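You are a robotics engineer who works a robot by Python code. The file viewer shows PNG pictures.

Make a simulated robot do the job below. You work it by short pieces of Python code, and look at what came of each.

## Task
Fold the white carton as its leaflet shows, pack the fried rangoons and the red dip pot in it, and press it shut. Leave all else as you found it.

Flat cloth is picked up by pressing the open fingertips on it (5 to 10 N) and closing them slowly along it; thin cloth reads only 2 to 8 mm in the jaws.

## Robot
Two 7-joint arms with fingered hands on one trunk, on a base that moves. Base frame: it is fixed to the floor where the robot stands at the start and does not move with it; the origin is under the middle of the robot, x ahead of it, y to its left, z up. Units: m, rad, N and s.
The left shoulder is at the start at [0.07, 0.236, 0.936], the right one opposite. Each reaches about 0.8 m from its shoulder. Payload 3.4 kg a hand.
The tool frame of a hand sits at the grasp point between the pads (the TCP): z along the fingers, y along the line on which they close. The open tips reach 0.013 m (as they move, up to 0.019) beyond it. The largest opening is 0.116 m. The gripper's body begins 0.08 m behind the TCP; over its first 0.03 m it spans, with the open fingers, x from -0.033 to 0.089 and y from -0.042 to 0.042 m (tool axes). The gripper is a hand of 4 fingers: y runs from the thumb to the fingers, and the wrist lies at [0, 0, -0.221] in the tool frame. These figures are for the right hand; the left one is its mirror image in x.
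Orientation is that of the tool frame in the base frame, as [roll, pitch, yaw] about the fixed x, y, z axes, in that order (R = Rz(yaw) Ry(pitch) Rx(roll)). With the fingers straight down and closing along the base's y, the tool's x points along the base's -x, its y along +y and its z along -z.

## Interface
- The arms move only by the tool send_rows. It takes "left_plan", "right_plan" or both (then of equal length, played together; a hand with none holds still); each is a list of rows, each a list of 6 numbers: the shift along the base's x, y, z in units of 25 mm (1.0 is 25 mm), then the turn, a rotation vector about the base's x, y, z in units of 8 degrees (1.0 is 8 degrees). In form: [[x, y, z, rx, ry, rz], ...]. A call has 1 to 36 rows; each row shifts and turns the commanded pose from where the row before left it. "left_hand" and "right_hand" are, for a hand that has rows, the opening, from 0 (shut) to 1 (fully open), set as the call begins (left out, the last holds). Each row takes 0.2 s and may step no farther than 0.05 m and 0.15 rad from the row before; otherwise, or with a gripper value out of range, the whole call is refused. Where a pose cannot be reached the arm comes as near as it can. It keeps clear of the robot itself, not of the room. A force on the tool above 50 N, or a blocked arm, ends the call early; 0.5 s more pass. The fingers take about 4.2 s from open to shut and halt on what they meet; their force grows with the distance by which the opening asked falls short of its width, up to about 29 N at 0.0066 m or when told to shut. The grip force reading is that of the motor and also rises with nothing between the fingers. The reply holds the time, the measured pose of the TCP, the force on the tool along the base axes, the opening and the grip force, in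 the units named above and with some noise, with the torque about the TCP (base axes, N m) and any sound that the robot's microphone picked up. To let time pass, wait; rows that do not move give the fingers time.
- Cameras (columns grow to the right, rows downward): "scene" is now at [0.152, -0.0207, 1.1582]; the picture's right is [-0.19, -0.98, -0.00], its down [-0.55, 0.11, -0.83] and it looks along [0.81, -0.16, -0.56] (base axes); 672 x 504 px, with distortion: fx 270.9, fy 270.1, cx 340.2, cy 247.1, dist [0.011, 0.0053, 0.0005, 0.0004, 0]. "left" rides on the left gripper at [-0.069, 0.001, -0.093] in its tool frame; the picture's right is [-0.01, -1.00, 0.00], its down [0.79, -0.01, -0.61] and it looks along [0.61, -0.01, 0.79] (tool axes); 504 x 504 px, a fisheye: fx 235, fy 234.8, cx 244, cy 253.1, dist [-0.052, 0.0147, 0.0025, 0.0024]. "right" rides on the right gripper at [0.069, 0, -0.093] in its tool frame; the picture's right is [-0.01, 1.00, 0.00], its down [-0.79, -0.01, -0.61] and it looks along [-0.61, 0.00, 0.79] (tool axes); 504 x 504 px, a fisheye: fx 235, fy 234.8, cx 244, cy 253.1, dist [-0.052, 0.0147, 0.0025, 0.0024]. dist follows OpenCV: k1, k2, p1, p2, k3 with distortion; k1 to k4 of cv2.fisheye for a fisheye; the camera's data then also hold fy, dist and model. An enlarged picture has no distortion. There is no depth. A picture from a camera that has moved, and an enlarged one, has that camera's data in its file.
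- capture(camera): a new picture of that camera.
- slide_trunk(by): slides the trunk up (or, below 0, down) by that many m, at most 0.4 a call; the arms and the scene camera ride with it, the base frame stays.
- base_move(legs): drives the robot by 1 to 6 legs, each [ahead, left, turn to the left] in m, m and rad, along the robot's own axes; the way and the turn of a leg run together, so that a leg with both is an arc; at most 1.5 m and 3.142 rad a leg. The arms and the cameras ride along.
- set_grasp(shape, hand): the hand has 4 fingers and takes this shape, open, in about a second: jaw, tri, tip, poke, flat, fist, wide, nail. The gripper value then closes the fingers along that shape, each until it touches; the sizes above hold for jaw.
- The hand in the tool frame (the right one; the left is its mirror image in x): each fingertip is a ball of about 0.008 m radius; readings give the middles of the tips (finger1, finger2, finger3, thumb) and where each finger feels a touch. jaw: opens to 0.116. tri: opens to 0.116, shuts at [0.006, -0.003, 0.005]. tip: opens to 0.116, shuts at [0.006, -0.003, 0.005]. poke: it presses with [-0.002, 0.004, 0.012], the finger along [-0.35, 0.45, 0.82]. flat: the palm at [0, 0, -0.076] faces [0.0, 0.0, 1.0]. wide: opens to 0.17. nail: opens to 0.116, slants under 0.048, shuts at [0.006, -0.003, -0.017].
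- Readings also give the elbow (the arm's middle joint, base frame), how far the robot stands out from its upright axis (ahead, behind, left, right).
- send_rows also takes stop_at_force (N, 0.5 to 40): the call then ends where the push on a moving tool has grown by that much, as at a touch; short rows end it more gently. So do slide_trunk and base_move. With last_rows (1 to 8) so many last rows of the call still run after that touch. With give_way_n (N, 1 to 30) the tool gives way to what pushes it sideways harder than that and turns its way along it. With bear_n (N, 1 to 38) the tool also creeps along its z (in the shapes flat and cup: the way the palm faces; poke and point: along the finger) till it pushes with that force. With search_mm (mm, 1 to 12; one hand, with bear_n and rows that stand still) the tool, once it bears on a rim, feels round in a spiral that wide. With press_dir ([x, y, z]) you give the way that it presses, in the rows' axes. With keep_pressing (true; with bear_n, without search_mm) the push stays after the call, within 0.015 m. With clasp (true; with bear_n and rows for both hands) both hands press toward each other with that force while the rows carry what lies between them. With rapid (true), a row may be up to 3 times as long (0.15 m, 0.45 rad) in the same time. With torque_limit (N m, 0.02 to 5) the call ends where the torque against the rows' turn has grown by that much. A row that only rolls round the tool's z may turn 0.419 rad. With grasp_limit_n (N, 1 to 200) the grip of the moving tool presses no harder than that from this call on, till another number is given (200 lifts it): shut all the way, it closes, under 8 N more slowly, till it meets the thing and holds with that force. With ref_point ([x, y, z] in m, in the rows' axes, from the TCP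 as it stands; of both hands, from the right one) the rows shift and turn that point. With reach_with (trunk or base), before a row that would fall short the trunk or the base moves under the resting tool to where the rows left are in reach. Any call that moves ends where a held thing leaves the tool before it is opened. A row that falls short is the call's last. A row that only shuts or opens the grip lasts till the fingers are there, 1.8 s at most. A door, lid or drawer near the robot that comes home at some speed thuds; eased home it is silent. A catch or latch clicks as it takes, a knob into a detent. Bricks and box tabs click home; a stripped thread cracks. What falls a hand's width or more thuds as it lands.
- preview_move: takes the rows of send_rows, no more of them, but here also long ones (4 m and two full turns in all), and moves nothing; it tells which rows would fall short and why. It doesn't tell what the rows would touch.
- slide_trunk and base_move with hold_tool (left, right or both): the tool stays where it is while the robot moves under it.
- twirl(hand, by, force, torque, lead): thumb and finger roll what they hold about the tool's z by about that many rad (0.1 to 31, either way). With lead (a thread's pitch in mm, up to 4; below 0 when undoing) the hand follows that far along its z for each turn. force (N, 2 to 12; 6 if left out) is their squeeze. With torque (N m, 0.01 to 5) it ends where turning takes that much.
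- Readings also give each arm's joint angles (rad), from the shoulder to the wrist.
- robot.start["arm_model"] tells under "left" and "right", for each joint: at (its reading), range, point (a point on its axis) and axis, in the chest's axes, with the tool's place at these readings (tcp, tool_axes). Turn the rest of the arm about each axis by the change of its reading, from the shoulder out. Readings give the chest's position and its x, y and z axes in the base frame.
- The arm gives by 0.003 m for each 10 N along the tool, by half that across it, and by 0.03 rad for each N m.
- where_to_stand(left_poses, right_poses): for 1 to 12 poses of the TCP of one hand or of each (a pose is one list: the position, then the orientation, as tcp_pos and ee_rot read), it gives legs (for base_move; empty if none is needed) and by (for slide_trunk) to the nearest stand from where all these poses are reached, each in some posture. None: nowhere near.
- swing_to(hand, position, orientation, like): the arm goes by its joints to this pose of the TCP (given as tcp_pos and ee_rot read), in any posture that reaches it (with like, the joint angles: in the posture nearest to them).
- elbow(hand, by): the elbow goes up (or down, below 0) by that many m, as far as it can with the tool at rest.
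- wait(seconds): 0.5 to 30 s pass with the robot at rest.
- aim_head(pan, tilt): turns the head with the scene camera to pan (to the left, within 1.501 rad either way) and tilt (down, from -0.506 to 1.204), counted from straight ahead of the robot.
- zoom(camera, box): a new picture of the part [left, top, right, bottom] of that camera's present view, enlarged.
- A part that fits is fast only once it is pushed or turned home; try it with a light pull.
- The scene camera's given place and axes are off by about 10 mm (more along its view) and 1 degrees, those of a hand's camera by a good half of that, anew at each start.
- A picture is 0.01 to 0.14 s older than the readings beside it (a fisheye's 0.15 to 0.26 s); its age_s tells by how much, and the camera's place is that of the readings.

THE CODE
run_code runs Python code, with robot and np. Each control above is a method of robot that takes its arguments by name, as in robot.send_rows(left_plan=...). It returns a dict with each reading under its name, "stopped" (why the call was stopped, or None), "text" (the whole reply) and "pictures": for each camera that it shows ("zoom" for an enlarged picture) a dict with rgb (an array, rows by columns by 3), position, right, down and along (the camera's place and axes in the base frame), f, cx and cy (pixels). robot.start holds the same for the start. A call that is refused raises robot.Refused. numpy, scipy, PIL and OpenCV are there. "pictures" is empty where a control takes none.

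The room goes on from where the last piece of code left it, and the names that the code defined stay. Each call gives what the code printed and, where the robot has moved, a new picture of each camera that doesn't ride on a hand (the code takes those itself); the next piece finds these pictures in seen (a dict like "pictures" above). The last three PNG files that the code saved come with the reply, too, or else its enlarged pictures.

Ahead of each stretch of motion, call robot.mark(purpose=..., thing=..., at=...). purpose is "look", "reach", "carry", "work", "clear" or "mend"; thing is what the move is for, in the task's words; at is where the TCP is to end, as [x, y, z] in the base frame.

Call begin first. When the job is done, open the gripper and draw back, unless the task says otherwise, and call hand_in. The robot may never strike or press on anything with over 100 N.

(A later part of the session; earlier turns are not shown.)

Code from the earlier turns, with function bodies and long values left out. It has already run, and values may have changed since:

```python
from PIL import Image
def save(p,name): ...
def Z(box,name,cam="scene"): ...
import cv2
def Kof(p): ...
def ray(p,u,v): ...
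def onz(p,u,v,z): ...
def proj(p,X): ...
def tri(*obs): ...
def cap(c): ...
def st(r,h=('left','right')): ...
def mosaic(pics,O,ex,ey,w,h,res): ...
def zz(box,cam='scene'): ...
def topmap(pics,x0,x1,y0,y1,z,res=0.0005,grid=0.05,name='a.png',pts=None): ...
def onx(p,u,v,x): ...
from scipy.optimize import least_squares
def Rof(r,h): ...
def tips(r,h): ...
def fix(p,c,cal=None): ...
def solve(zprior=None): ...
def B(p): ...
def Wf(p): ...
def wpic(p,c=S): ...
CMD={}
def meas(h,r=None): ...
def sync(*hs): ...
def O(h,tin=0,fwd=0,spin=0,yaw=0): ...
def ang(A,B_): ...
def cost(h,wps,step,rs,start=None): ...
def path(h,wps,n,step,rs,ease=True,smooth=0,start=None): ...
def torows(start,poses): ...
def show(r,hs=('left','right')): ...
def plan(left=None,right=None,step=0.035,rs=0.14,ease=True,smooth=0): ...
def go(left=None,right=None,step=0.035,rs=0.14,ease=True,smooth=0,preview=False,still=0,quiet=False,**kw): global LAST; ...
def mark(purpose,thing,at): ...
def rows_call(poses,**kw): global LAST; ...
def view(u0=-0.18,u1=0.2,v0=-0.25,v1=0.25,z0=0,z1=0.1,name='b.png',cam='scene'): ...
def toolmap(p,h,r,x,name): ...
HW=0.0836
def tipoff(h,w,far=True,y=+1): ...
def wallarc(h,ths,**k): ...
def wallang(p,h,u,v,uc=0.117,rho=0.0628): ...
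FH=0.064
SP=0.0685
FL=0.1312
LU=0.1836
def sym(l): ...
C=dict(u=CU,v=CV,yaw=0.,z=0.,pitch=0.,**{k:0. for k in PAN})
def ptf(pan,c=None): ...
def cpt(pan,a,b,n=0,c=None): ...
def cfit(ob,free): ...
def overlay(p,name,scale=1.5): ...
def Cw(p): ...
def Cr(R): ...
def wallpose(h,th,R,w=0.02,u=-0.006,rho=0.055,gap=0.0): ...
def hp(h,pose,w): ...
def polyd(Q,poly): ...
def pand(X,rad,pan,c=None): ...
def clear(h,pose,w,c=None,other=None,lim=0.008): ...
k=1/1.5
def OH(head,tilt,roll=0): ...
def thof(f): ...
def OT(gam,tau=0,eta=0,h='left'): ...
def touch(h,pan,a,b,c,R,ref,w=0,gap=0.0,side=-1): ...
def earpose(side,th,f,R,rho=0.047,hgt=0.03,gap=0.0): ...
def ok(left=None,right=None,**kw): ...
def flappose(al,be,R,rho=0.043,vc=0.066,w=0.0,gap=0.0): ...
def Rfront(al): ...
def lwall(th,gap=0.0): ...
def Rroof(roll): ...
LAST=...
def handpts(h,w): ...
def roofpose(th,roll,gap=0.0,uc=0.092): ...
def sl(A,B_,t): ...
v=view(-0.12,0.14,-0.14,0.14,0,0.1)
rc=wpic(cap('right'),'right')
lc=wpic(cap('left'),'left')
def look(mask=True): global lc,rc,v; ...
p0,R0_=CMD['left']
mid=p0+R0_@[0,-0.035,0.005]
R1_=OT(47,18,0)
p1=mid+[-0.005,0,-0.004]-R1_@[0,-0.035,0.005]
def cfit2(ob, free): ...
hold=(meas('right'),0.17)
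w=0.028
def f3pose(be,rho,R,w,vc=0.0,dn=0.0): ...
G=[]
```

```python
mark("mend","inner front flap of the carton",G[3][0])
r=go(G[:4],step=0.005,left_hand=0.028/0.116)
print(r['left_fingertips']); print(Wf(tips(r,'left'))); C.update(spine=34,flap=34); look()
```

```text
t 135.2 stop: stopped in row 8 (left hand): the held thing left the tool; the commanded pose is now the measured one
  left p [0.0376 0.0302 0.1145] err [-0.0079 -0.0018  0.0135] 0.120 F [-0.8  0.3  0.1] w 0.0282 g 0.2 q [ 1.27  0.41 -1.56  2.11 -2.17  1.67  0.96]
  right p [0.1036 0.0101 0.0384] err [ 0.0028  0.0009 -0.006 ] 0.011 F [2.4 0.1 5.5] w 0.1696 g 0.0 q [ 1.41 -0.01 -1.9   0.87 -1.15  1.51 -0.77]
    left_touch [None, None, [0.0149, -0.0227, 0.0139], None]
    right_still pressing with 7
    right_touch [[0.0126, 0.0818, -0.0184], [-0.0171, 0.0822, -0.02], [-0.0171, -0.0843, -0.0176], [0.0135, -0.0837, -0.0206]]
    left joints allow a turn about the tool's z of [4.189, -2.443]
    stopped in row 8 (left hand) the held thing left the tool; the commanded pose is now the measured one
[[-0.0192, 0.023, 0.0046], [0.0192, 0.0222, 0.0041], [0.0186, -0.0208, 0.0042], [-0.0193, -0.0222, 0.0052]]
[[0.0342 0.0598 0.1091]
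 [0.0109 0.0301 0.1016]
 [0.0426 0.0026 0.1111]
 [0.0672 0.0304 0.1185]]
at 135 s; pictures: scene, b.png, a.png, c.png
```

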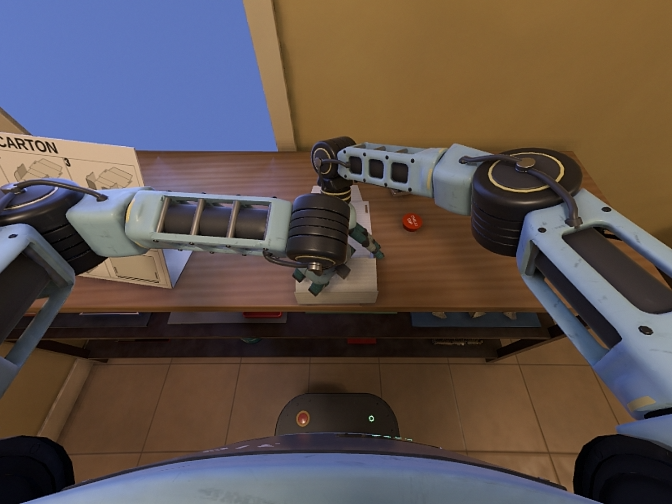

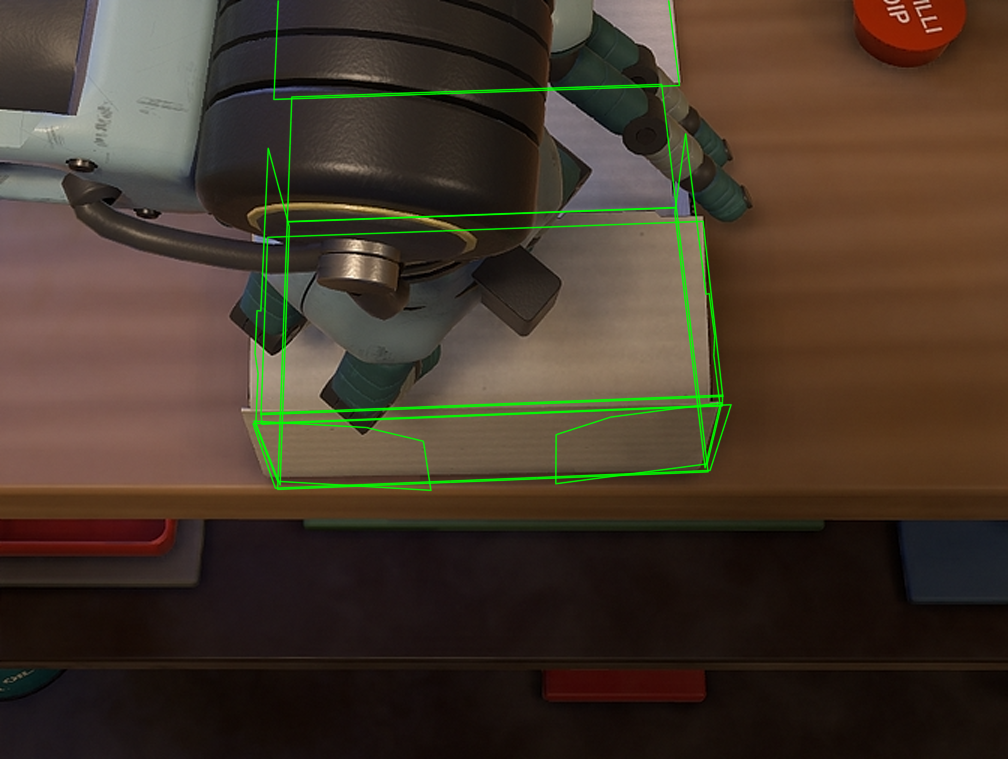

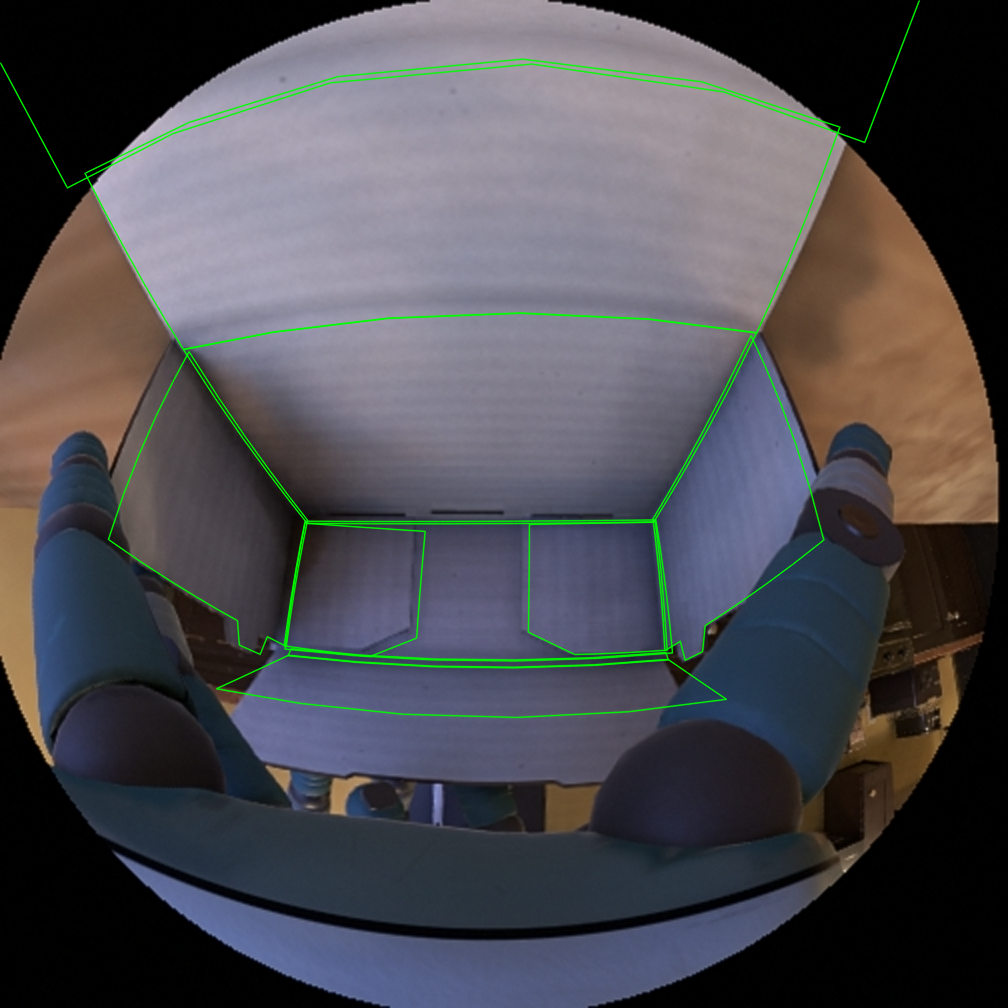

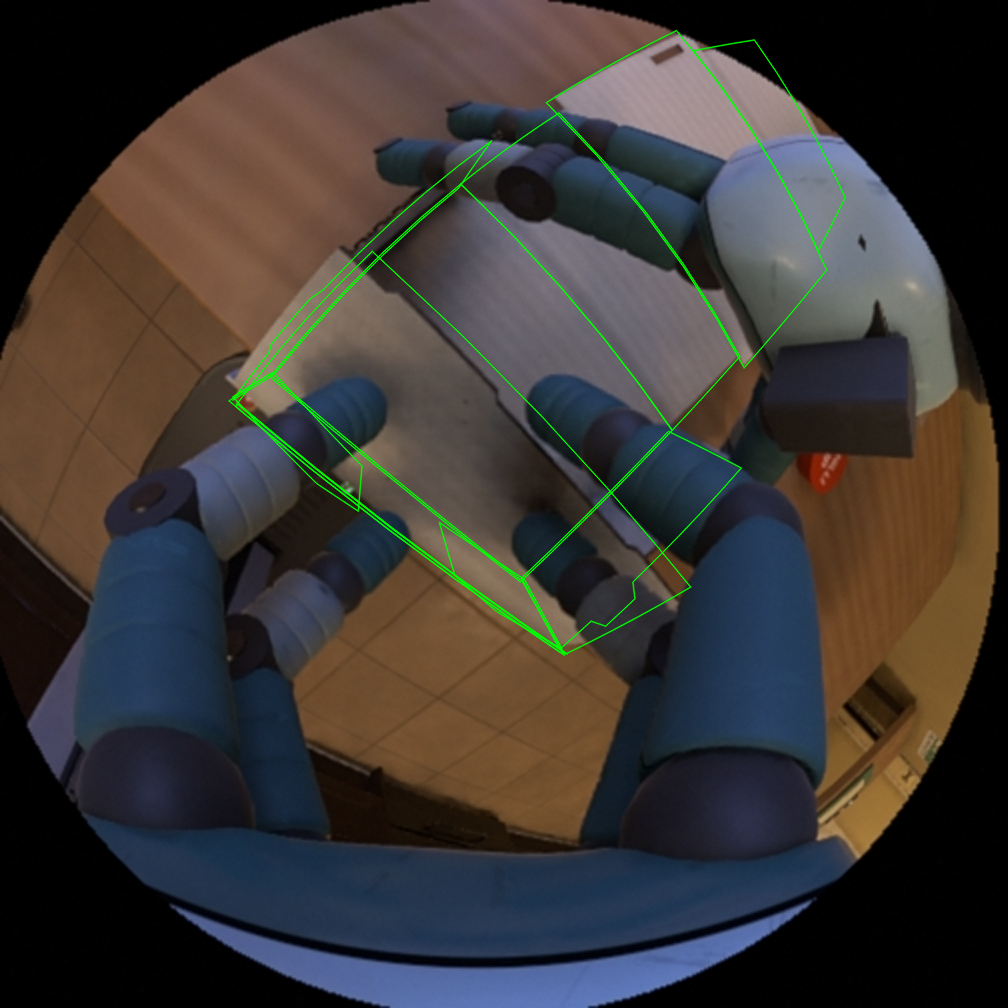

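```python
sync('left')
cfit2([(v,'flap',-FL,-.0785,703*k,217*k),(v,'front',-FH,.0846,241*k,409*k),(v,'front',0,.0846,268*k,478*k),(rc,'floor',0.008,0.016,432/2,512/2),(rc,'floor',0.008,-0.016,503/2,512/2),(lc,'flap',-FL,.0785,340/2,247/2),(lc,'front',-FH,.0846,226/2,376/2),(rc,'back',LU,-HW,846/2,146/2)],['u','v','yaw','front','flap'])
hold=(meas('right'),0.17); G=[]
for be,rho,gam,tau,vc in [(58,0.054,48,17,-0.005),(68,0.053,55,14,-0.006),(73,0.05,70,11,-0.009),(76,0.043,88,9,-0.013)]:
    pose,c=f3pose(be,rho,OT(gam,tau,0),w,vc,0.001); G.append(pose); X,rad=hp('left',pose,w)
    print(be,pose[0],clear('left',pose,w,c,hold),np.round(pand(X,rad,'flap',c)[:88].reshape(4,22).min(1)*1000,1))
mark("work","inner front flap of the carton",G[3][0])
r=go(G,step=0.005)
print(r['left_fingertips']); print(Wf(tips(r,'left'))); C.update(spine=38,flap=38); look()
```

```text
{'u': 0.003, 'v': 0.0091, 'yaw': 0.0813, 'front': 93.3803, 'flap': 22.7821} res [ 1.7  3.5  0.1 -1.3 -2.9  1.6 -1.1  0.1 -0.6  0.6  2.4  1.5  2.   0.1 -1.9 -2.7]
58 [0.0478 0.033  0.1068] {'flap': (0.4, 66), 'hand': (14.1, 37)} [1.7 8.1 6.8 0.4]
68 [0.0491 0.0314 0.0976] {'flap': (0.5, 66), 'hand': (12.6, 37)} [1.5 5.3 3.3 0.5]
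73 [0.0415 0.0255 0.0916] {'spine': (5.8, 44), 'flap': (-0.1, 22), 'hand': (21.1, 35)} [ 1.7 -0.1  2.3  0.5]
76 [0.0287 0.0159 0.0872] {'front': (4.9, 44), 'spine': (1.7, 44), 'flap': (0.5, 22)} [1.7 0.5 1.7 0.5]
t 139.3 stop: None
  left p [0.0277 0.015  0.0862] err [-0.001  -0.0009 -0.001 ] 0.007 F [ 0.3 -0.8  1.1] w 0.0281 g 0.2 q [ 1.11  0.36 -1.45  1.98 -2.15  1.7   1.52]
  right p [0.1028 0.0101 0.0397] err [ 0.002   0.0009 -0.0047] 0.006 F [2.  0.9 7.6] w 0.1696 g 0.1 q [ 1.41 -0.01 -1.9   0.87 -1.15  1.51 -0.77]
    left_touch [None, None, None, [-0.0224, -0.0234, 0.0135]]
    right_still pressing with 7
    right_touch [[0.012, 0.0831, -0.0197], [-0.0165, 0.0831, -0.0185], [-0.0169, -0.0834, -0.0163], None]
    left joints allow a turn about the tool's z of [4.712, -1.745]
[[-0.0185, 0.022, 0.0047], [0.0192, 0.0222, 0.0041], [0.0186, -0.0208, 0.0042], [-0.0183, -0.021, 0.0047]]
[[ 0.0074  0.0342  0.0782]
 [ 0.0059 -0.0035  0.0784]
 [ 0.0484 -0.0042  0.0852]
 [ 0.0498  0.0327  0.0851]]
at 139 s; pictures: scene, b.png, a.png, c.png
```

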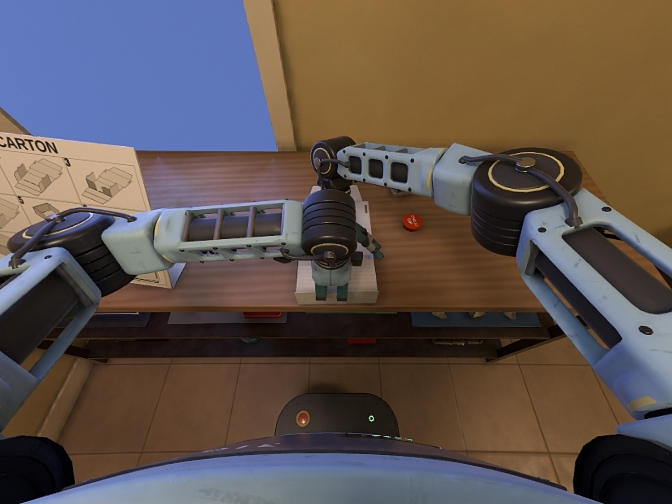

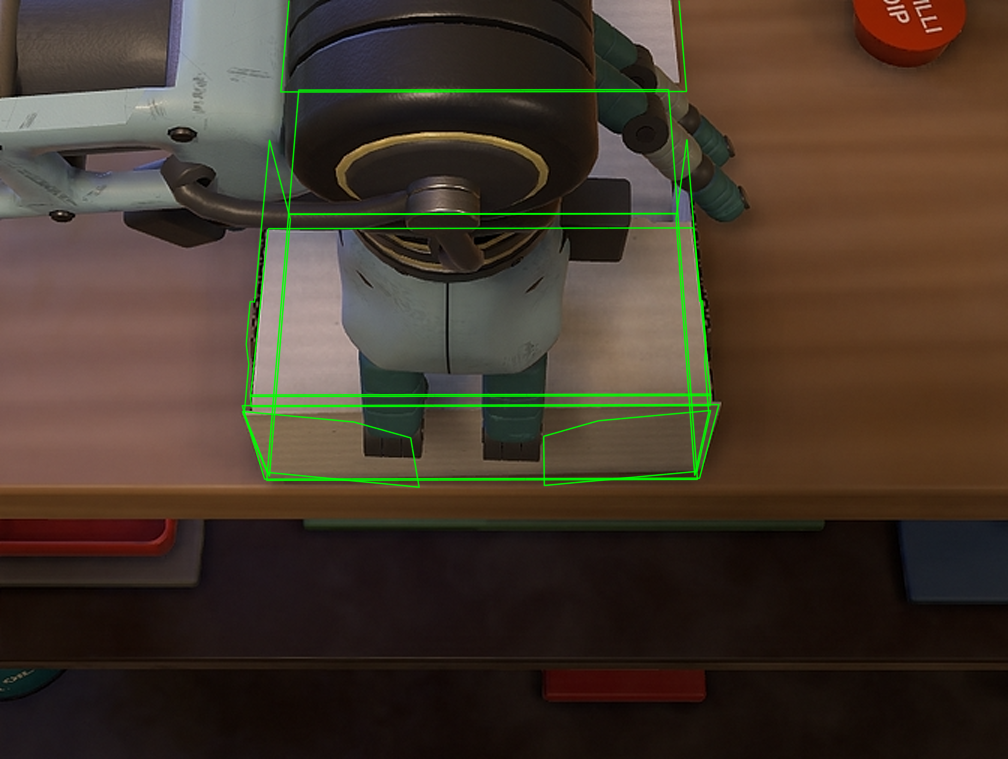

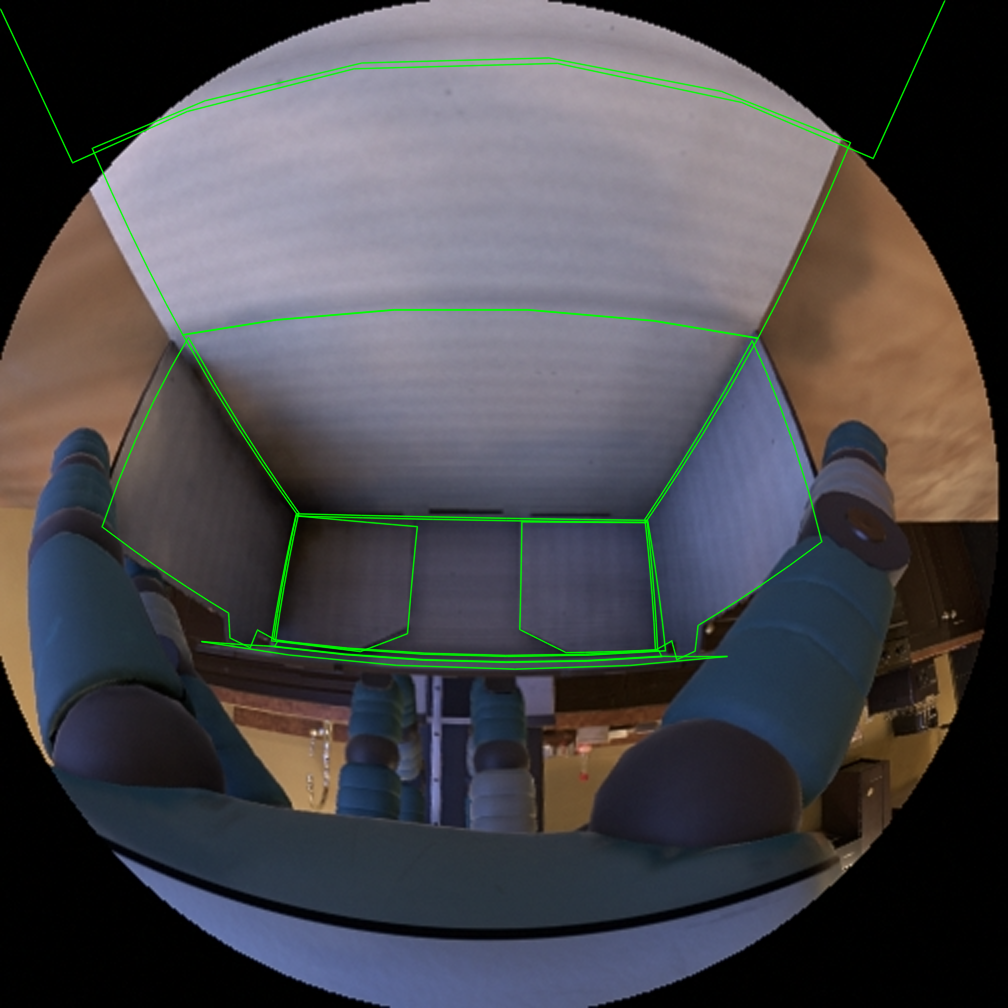

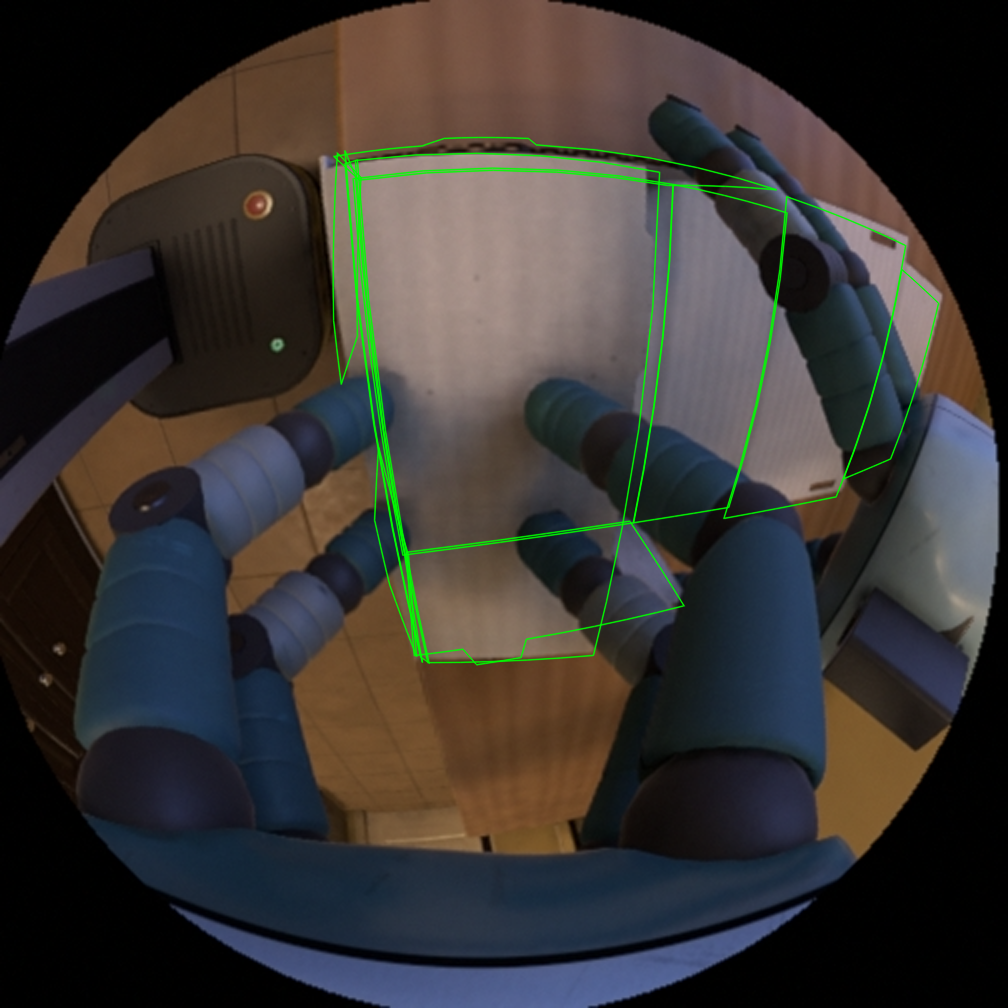

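```python
cfit2([(v,'flap',-FL,-.0785,692*k,221*k),(v,'front',-FH,.0846,243*k,414*k),(v,'front',-FH,-.0846,718*k,404*k),(v,'front',0,.0846,270*k,479*k),(v,'front',0,-.0846,699*k,471*k),(v,'lid',LU-.001,-.0916,679*k,84*k),(lc,'flap',-FL,.0785,645/2,171/2),(lc,'front',-FH,.0846,320/2,156/2)],['u','v','yaw','front','flap'])
Rv=OT(90,6,0)
p=CMD['left'][0]+[-0.0105,-0.002,0]
mark("work","inner front flap of the carton",[p[0],p[1],0.044])
r=go([(p,OT(90,7,0))],step=0.003,ease=False,left_hand=0.046/0.116)
T_=Wf(tips(r,'left')); print(T_, cpt('front',-FH,0.01))
if T_[:2,0].max()<cpt('front',-FH,0.01)[0]-0.011:
    r=go([([p[0]-0.001,p[1],0.044],Rv)],step=0.005,stop_at_force=10)
    print(Wf(tips(r,'left'))); C.update(spine=65,flap=65)
look()
```

```text
{'u': 0.0051, 'v': 0.008, 'yaw': 1.4402, 'front': 90.2429, 'flap': 39.0493} res [ 0.2  2.4  0.4  1.3  2.2  0.2 -2.2  0.8  1.4 -1.1 -0.8  0.1  1.3 -2.2  2.3  0.8]
t 140.7 stop: None
  left p [0.0183 0.0144 0.086 ] err [ 0.0001  0.0004 -0.0012] 0.003 F [0.1 0.3 0.8] w 0.0471 g 0.1 q [ 1.09  0.35 -1.44  1.98 -2.13  1.71  1.58]
  right p [0.1028 0.0099 0.04  ] err [ 0.002   0.0007 -0.0044] 0.006 F [1.8 0.7 7.4] w 0.1697 g 0.1 q [ 1.41 -0.01 -1.9   0.87 -1.15  1.51 -0.77]
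    left_touch [None, None, None, [-0.0154, -0.0348, 0.0131]]
    right_still pressing with 7
    right_touch [None, [-0.0163, 0.0823, -0.0192], [-0.0168, -0.0832, -0.0177], [0.013, -0.0841, -0.0195]]
    left joints allow a turn about the tool's z of [4.712, -1.745]
[[-0.0125  0.0327  0.0775]
 [-0.0121 -0.0053  0.0776]
 [ 0.05   -0.0037  0.0865]
 [ 0.0508  0.034   0.0868]] [0.0051 0.018  0.065 ]
t 143.4 stop: None
  left p [0.0173 0.014  0.0436] err [ 0.0001  0.0001 -0.0004] 0.002 F [ 1.3 -0.9  2.1] w 0.0456 g 0.2 q [ 1.03  0.35 -1.5   1.92 -2.2   1.63  1.56]
  right p [0.1028 0.0104 0.0398] err [ 0.0019  0.0012 -0.0046] 0.008 F [1.5 1.3 6.4] w 0.1697 g 0.0 q [ 1.41 -0.01 -1.9   0.87 -1.15  1.51 -0.77]
    left_touch [None, None, [0.0186, -0.0262, 0.01], [-0.0188, -0.0269, 0.0089]]
    right_still pressing with 7
    right_touch [[0.0131, 0.0831, -0.0202], [-0.0172, 0.0832, -0.0193], [-0.0169, -0.0838, -0.0171], None]
    left joints allow a turn about the tool's z of [4.712, -1.92]
[[-0.0136  0.0323  0.0356]
 [-0.0133 -0.0057  0.0358]
 [ 0.0497 -0.0038  0.042 ]
 [ 0.0491  0.0331  0.0418]]
at 143 s; pictures: scene, b.png, a.png, c.png
```

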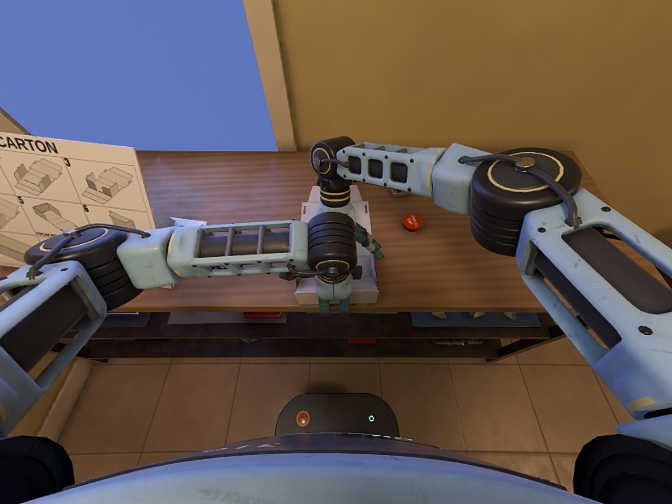

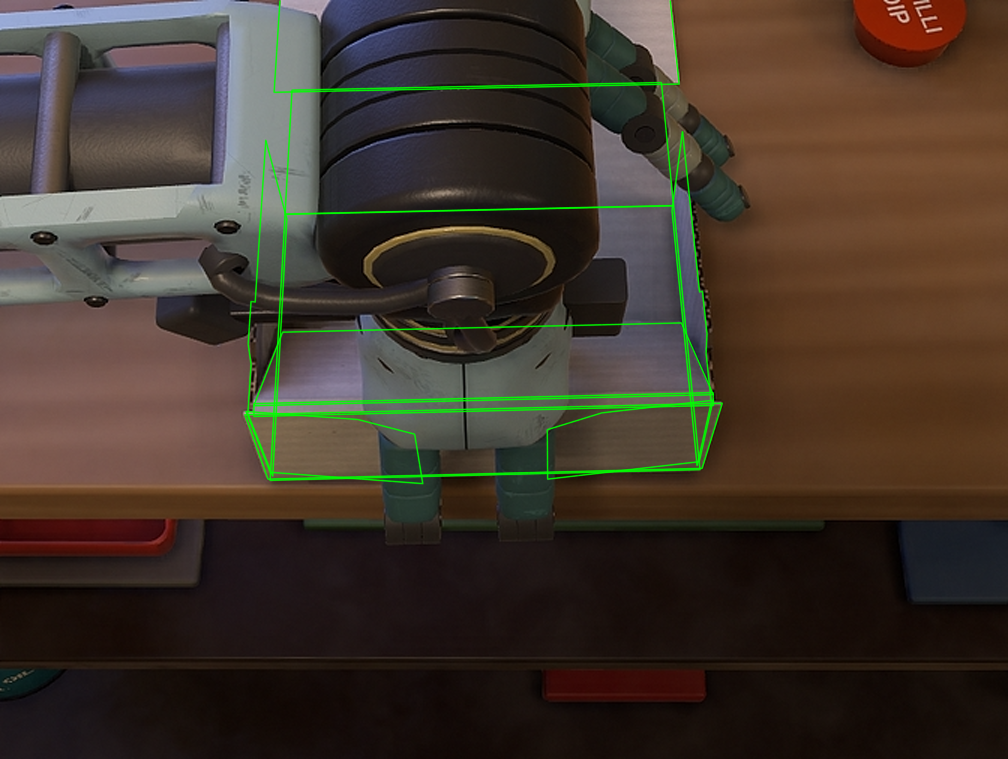

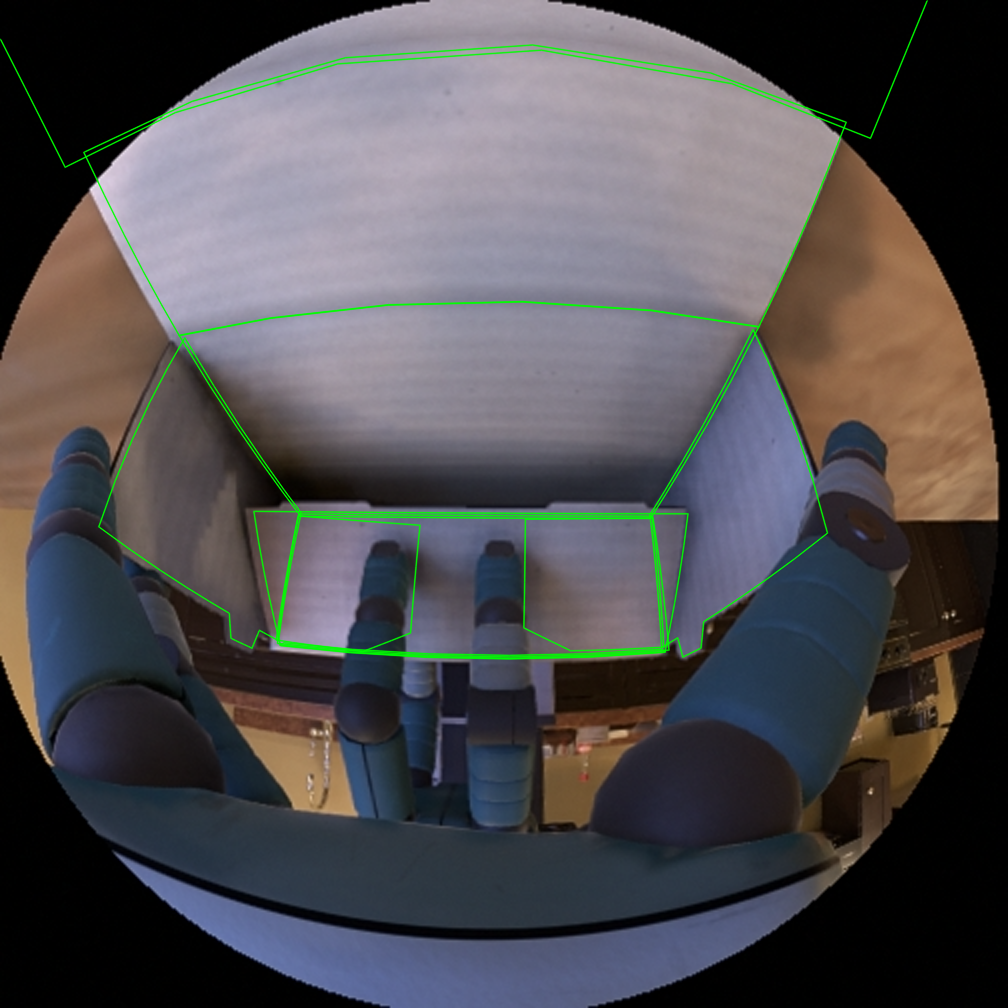

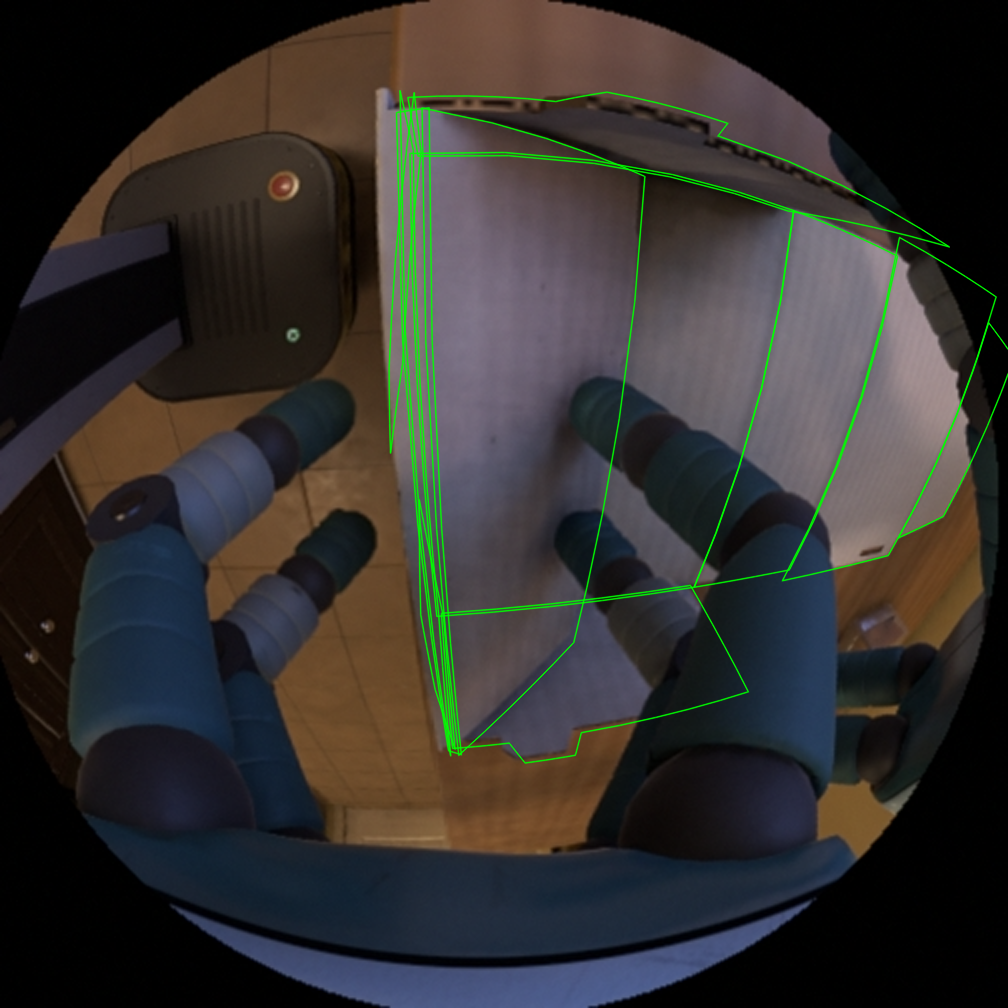

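```python
pt=Cw([0.0022,0.006,0.024])
mark("work","inner front flap of the carton",pt)
r=go([(pt+[0.005,0,0.004],OT(90,2,0)),(pt,OT(90,0,0))],step=0.005,still=6,left_hand=0.0,grasp_limit_n=16)
print(r['text'][-400:]); print(Wf(tips(r,'left'))); C.update(spine=90,flap=90); look(False)
```

```text
t 146.4 stop: None
  left p [0.0056 0.0136 0.0215] err [-0.0016 -0.0004 -0.0035] 0.010 F [-11.9  -2.    0. ] w 0.0218 g 15.6 q [ 0.99  0.34 -1.49  1.84 -2.12  1.6   1.5 ]
  right p [0.1043 0.0098 0.04  ] err [ 0.0035  0.0005 -0.0044] 0.010 F [10.6  2.1  6.7] w 0.1688 g 0.1 q [ 1.41 -0.02 -1.9   0.86 -1.15  1.51 -0.77]
    left_mean force [-5.46, -0.62, 0.23]
    left_touch [[-0.0193, -0.0033, 0.0006], [0.0185, -0.003, 0.0025], [0.0195, -0.011, 0.0021], [-0.0188, -0.0112, 0.0007]]
    right_mean force [5.14, 1.13, 6.97]
    right_still pressing with 7
    right_touch [[0.0127, 0.0837, -0.0209], [-0.0171, 0.083, -0.0192], [-0.0162, -0.0835, -0.0176], [0.0138, -0.0827, -0.0204]]
    left joints allow a turn about the tool's z of [4.538, -1.92]
.513, -0.773]
right_elbow: [0.4949, -0.4694, 1.1672]
left joints allow a turn about the tool's z of: [4.538, -1.92]
trunk travel left (down, up): [-0.723, 0.217]
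robot x, y, heading: [0.1384, -0.2963, 0.103]
stands out: [0.604, 0.263, 0.355, 0.295]
chest position: [0.1429, -0.2958, 1.216]
chest axes: [[0.995, 0.1, -0.003], [-0.1, 0.995, -0.0003], [0.0029, 0.0006, 1.0]]
head pan, tilt: [0.0, 0.998]
[[ 0.002   0.0322  0.0205]
 [ 0.0033 -0.0061  0.019 ]
 [ 0.0229 -0.0056  0.0188]
 [ 0.0228  0.0333  0.0204]]
at 147 s; pictures: scene, b.png, a.png, c.png
```

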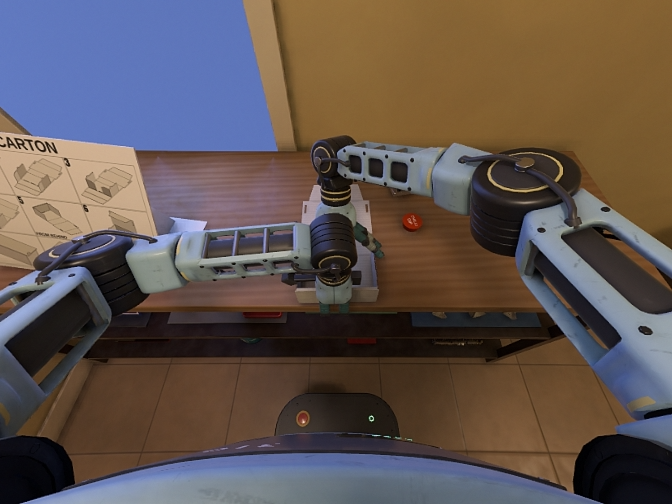

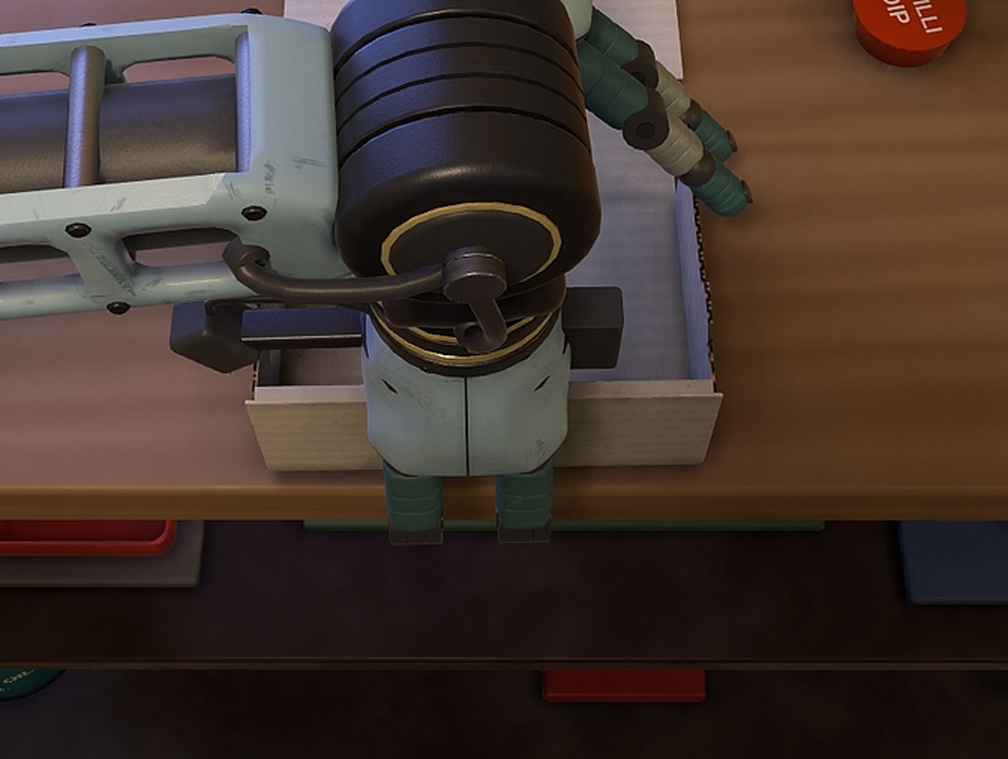

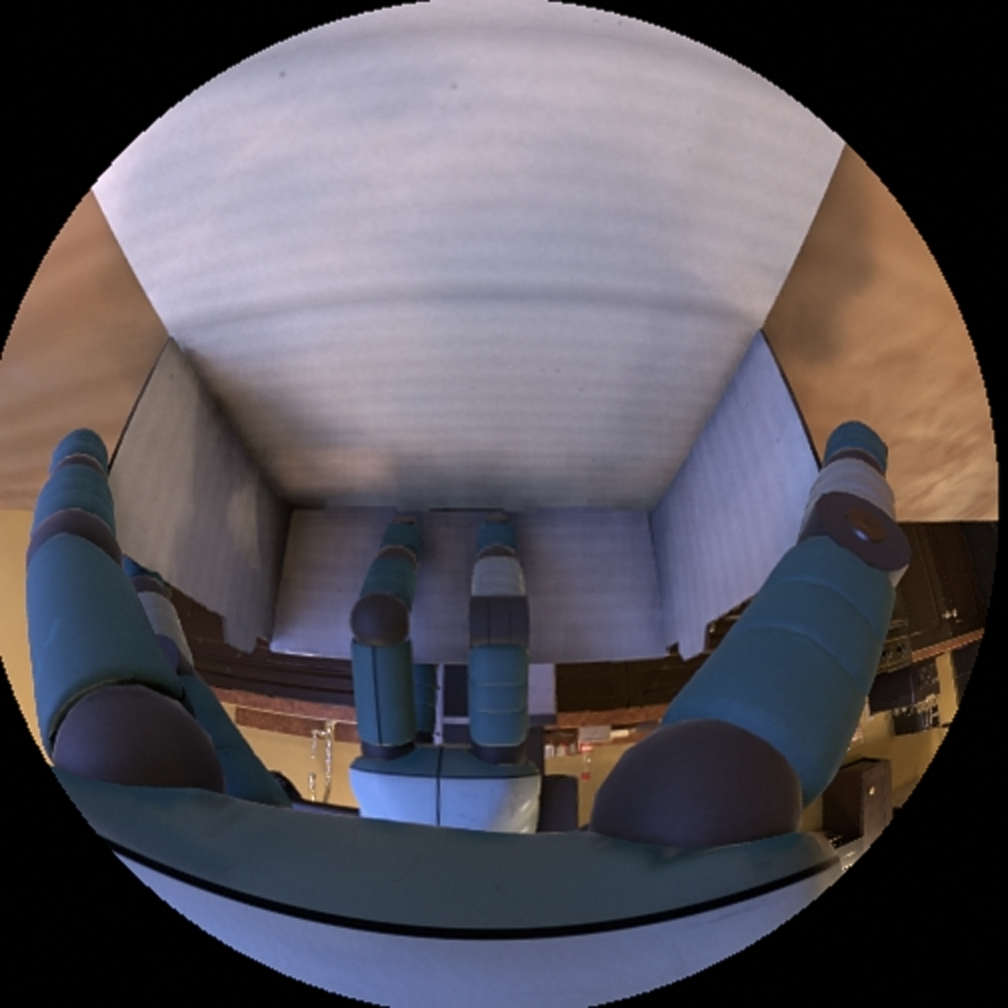

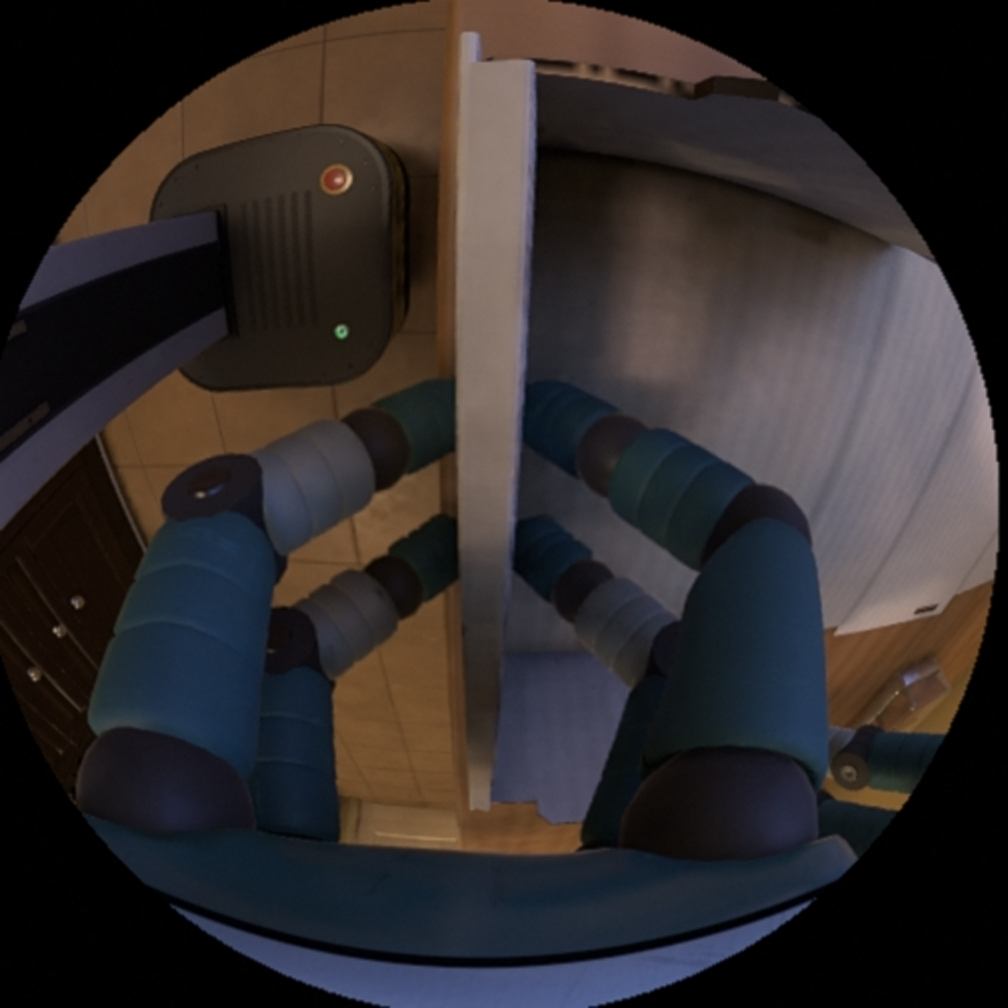

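```python
print(r['text'][:900])
zq=wpic(zz([135,215,335,300],'right'),'right'); Image.fromarray(cv2.resize(zq['rgb'],None,fx=2,fy=2,interpolation=cv2.INTER_CUBIC)).save('a.png')
zq2=wpic(zz([235,225,330,285],'right'),'right'); Image.fromarray(cv2.resize(zq2['rgb'],None,fx=2,fy=2,interpolation=cv2.INTER_CUBIC)).save('b.png')
r=LAST=robot.wait(seconds=0.5); show(r); print(r['left_fingertips'])
```

```text
clock: 146.4
left_tcp_pos: [0.4893, -0.2598, 0.8415]
left_ee_rot: [3.133, 0.005, -1.445]
left_force: [-11.6, -3.2, 0.0]
left_mean force: [-5.46, -0.62, 0.23]
left_wrist_torque: [0.0, 0.03, 0.05]
left_gripper_width: 0.0218
left_grip_force: 15.6
left_shape: jaw
left_fingertips: [[-0.0186, 0.0031, 0.0011], [0.0197, 0.0027, 0.0024], [0.0197, -0.0169, 0.0025], [-0.0192, -0.0177, 0.001]]
left_touch: [[-0.0193, -0.0033, 0.0006], [0.0185, -0.003, 0.0025], [0.0195, -0.011, 0.0021], [-0.0188, -0.0112, 0.0007]]
left_joint angles: [0.991, 0.342, -1.494, 1.841, -2.124, 1.599, 1.496]
left_elbow: [0.4035, 0.0322, 1.0727]
right_tcp_pos: [0.5879, -0.2536, 0.86]
right_ee_rot: [-3.133, 0.439, 0.123]
right_force: [10.3, 3.2, 6.7]
right_mean force: [5.14, 1.13, 6.97]
right_still pressing with: 7
right_wrist_torque: [0.13, 0.25, -0.22]
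right_gripper_width: 0.1688
right_grip_force: 0.1
right_shape: wide
right_
t 147.1 stop: None
  left p [0.0052 0.0136 0.0212] err [-0.002  -0.0004 -0.0038] 0.009 F [-10.4  -1.4  -0.8] w 0.0212 g 15.9 q [ 0.99  0.34 -1.5   1.84 -2.12  1.6   1.5 ]
  right p [0.1043 0.0088 0.041 ] err [ 0.0035 -0.0005 -0.0034] 0.012 F [10.5  0.8  8.2] w 0.1697 g 0.1 q [ 1.41 -0.02 -1.9   0.86 -1.15  1.51 -0.77]
    left_mean force [-10.71, -2.72, 0.25]
    left_touch [[-0.0185, -0.0035, 0.0009], [0.019, -0.0033, 0.0014], [0.0194, -0.0098, 0.0011], [-0.0194, -0.0095, 0.0017]]
    right_mean force [10.74, 2.68, 7.79]
    right_still pressing with 7
    right_touch [[0.0136, 0.0835, -0.0212], [-0.0166, 0.0835, -0.0196], [-0.0172, -0.0833, -0.0168], [0.0135, -0.0833, -0.022]]
[[-0.0193, 0.0014, 0.0011], [0.0191, 0.0022, 0.0015], [0.0186, -0.015, 0.0012], [-0.0189, -0.017, 0.0016]]
at 147 s; pictures: scene, a.png, b.png
```

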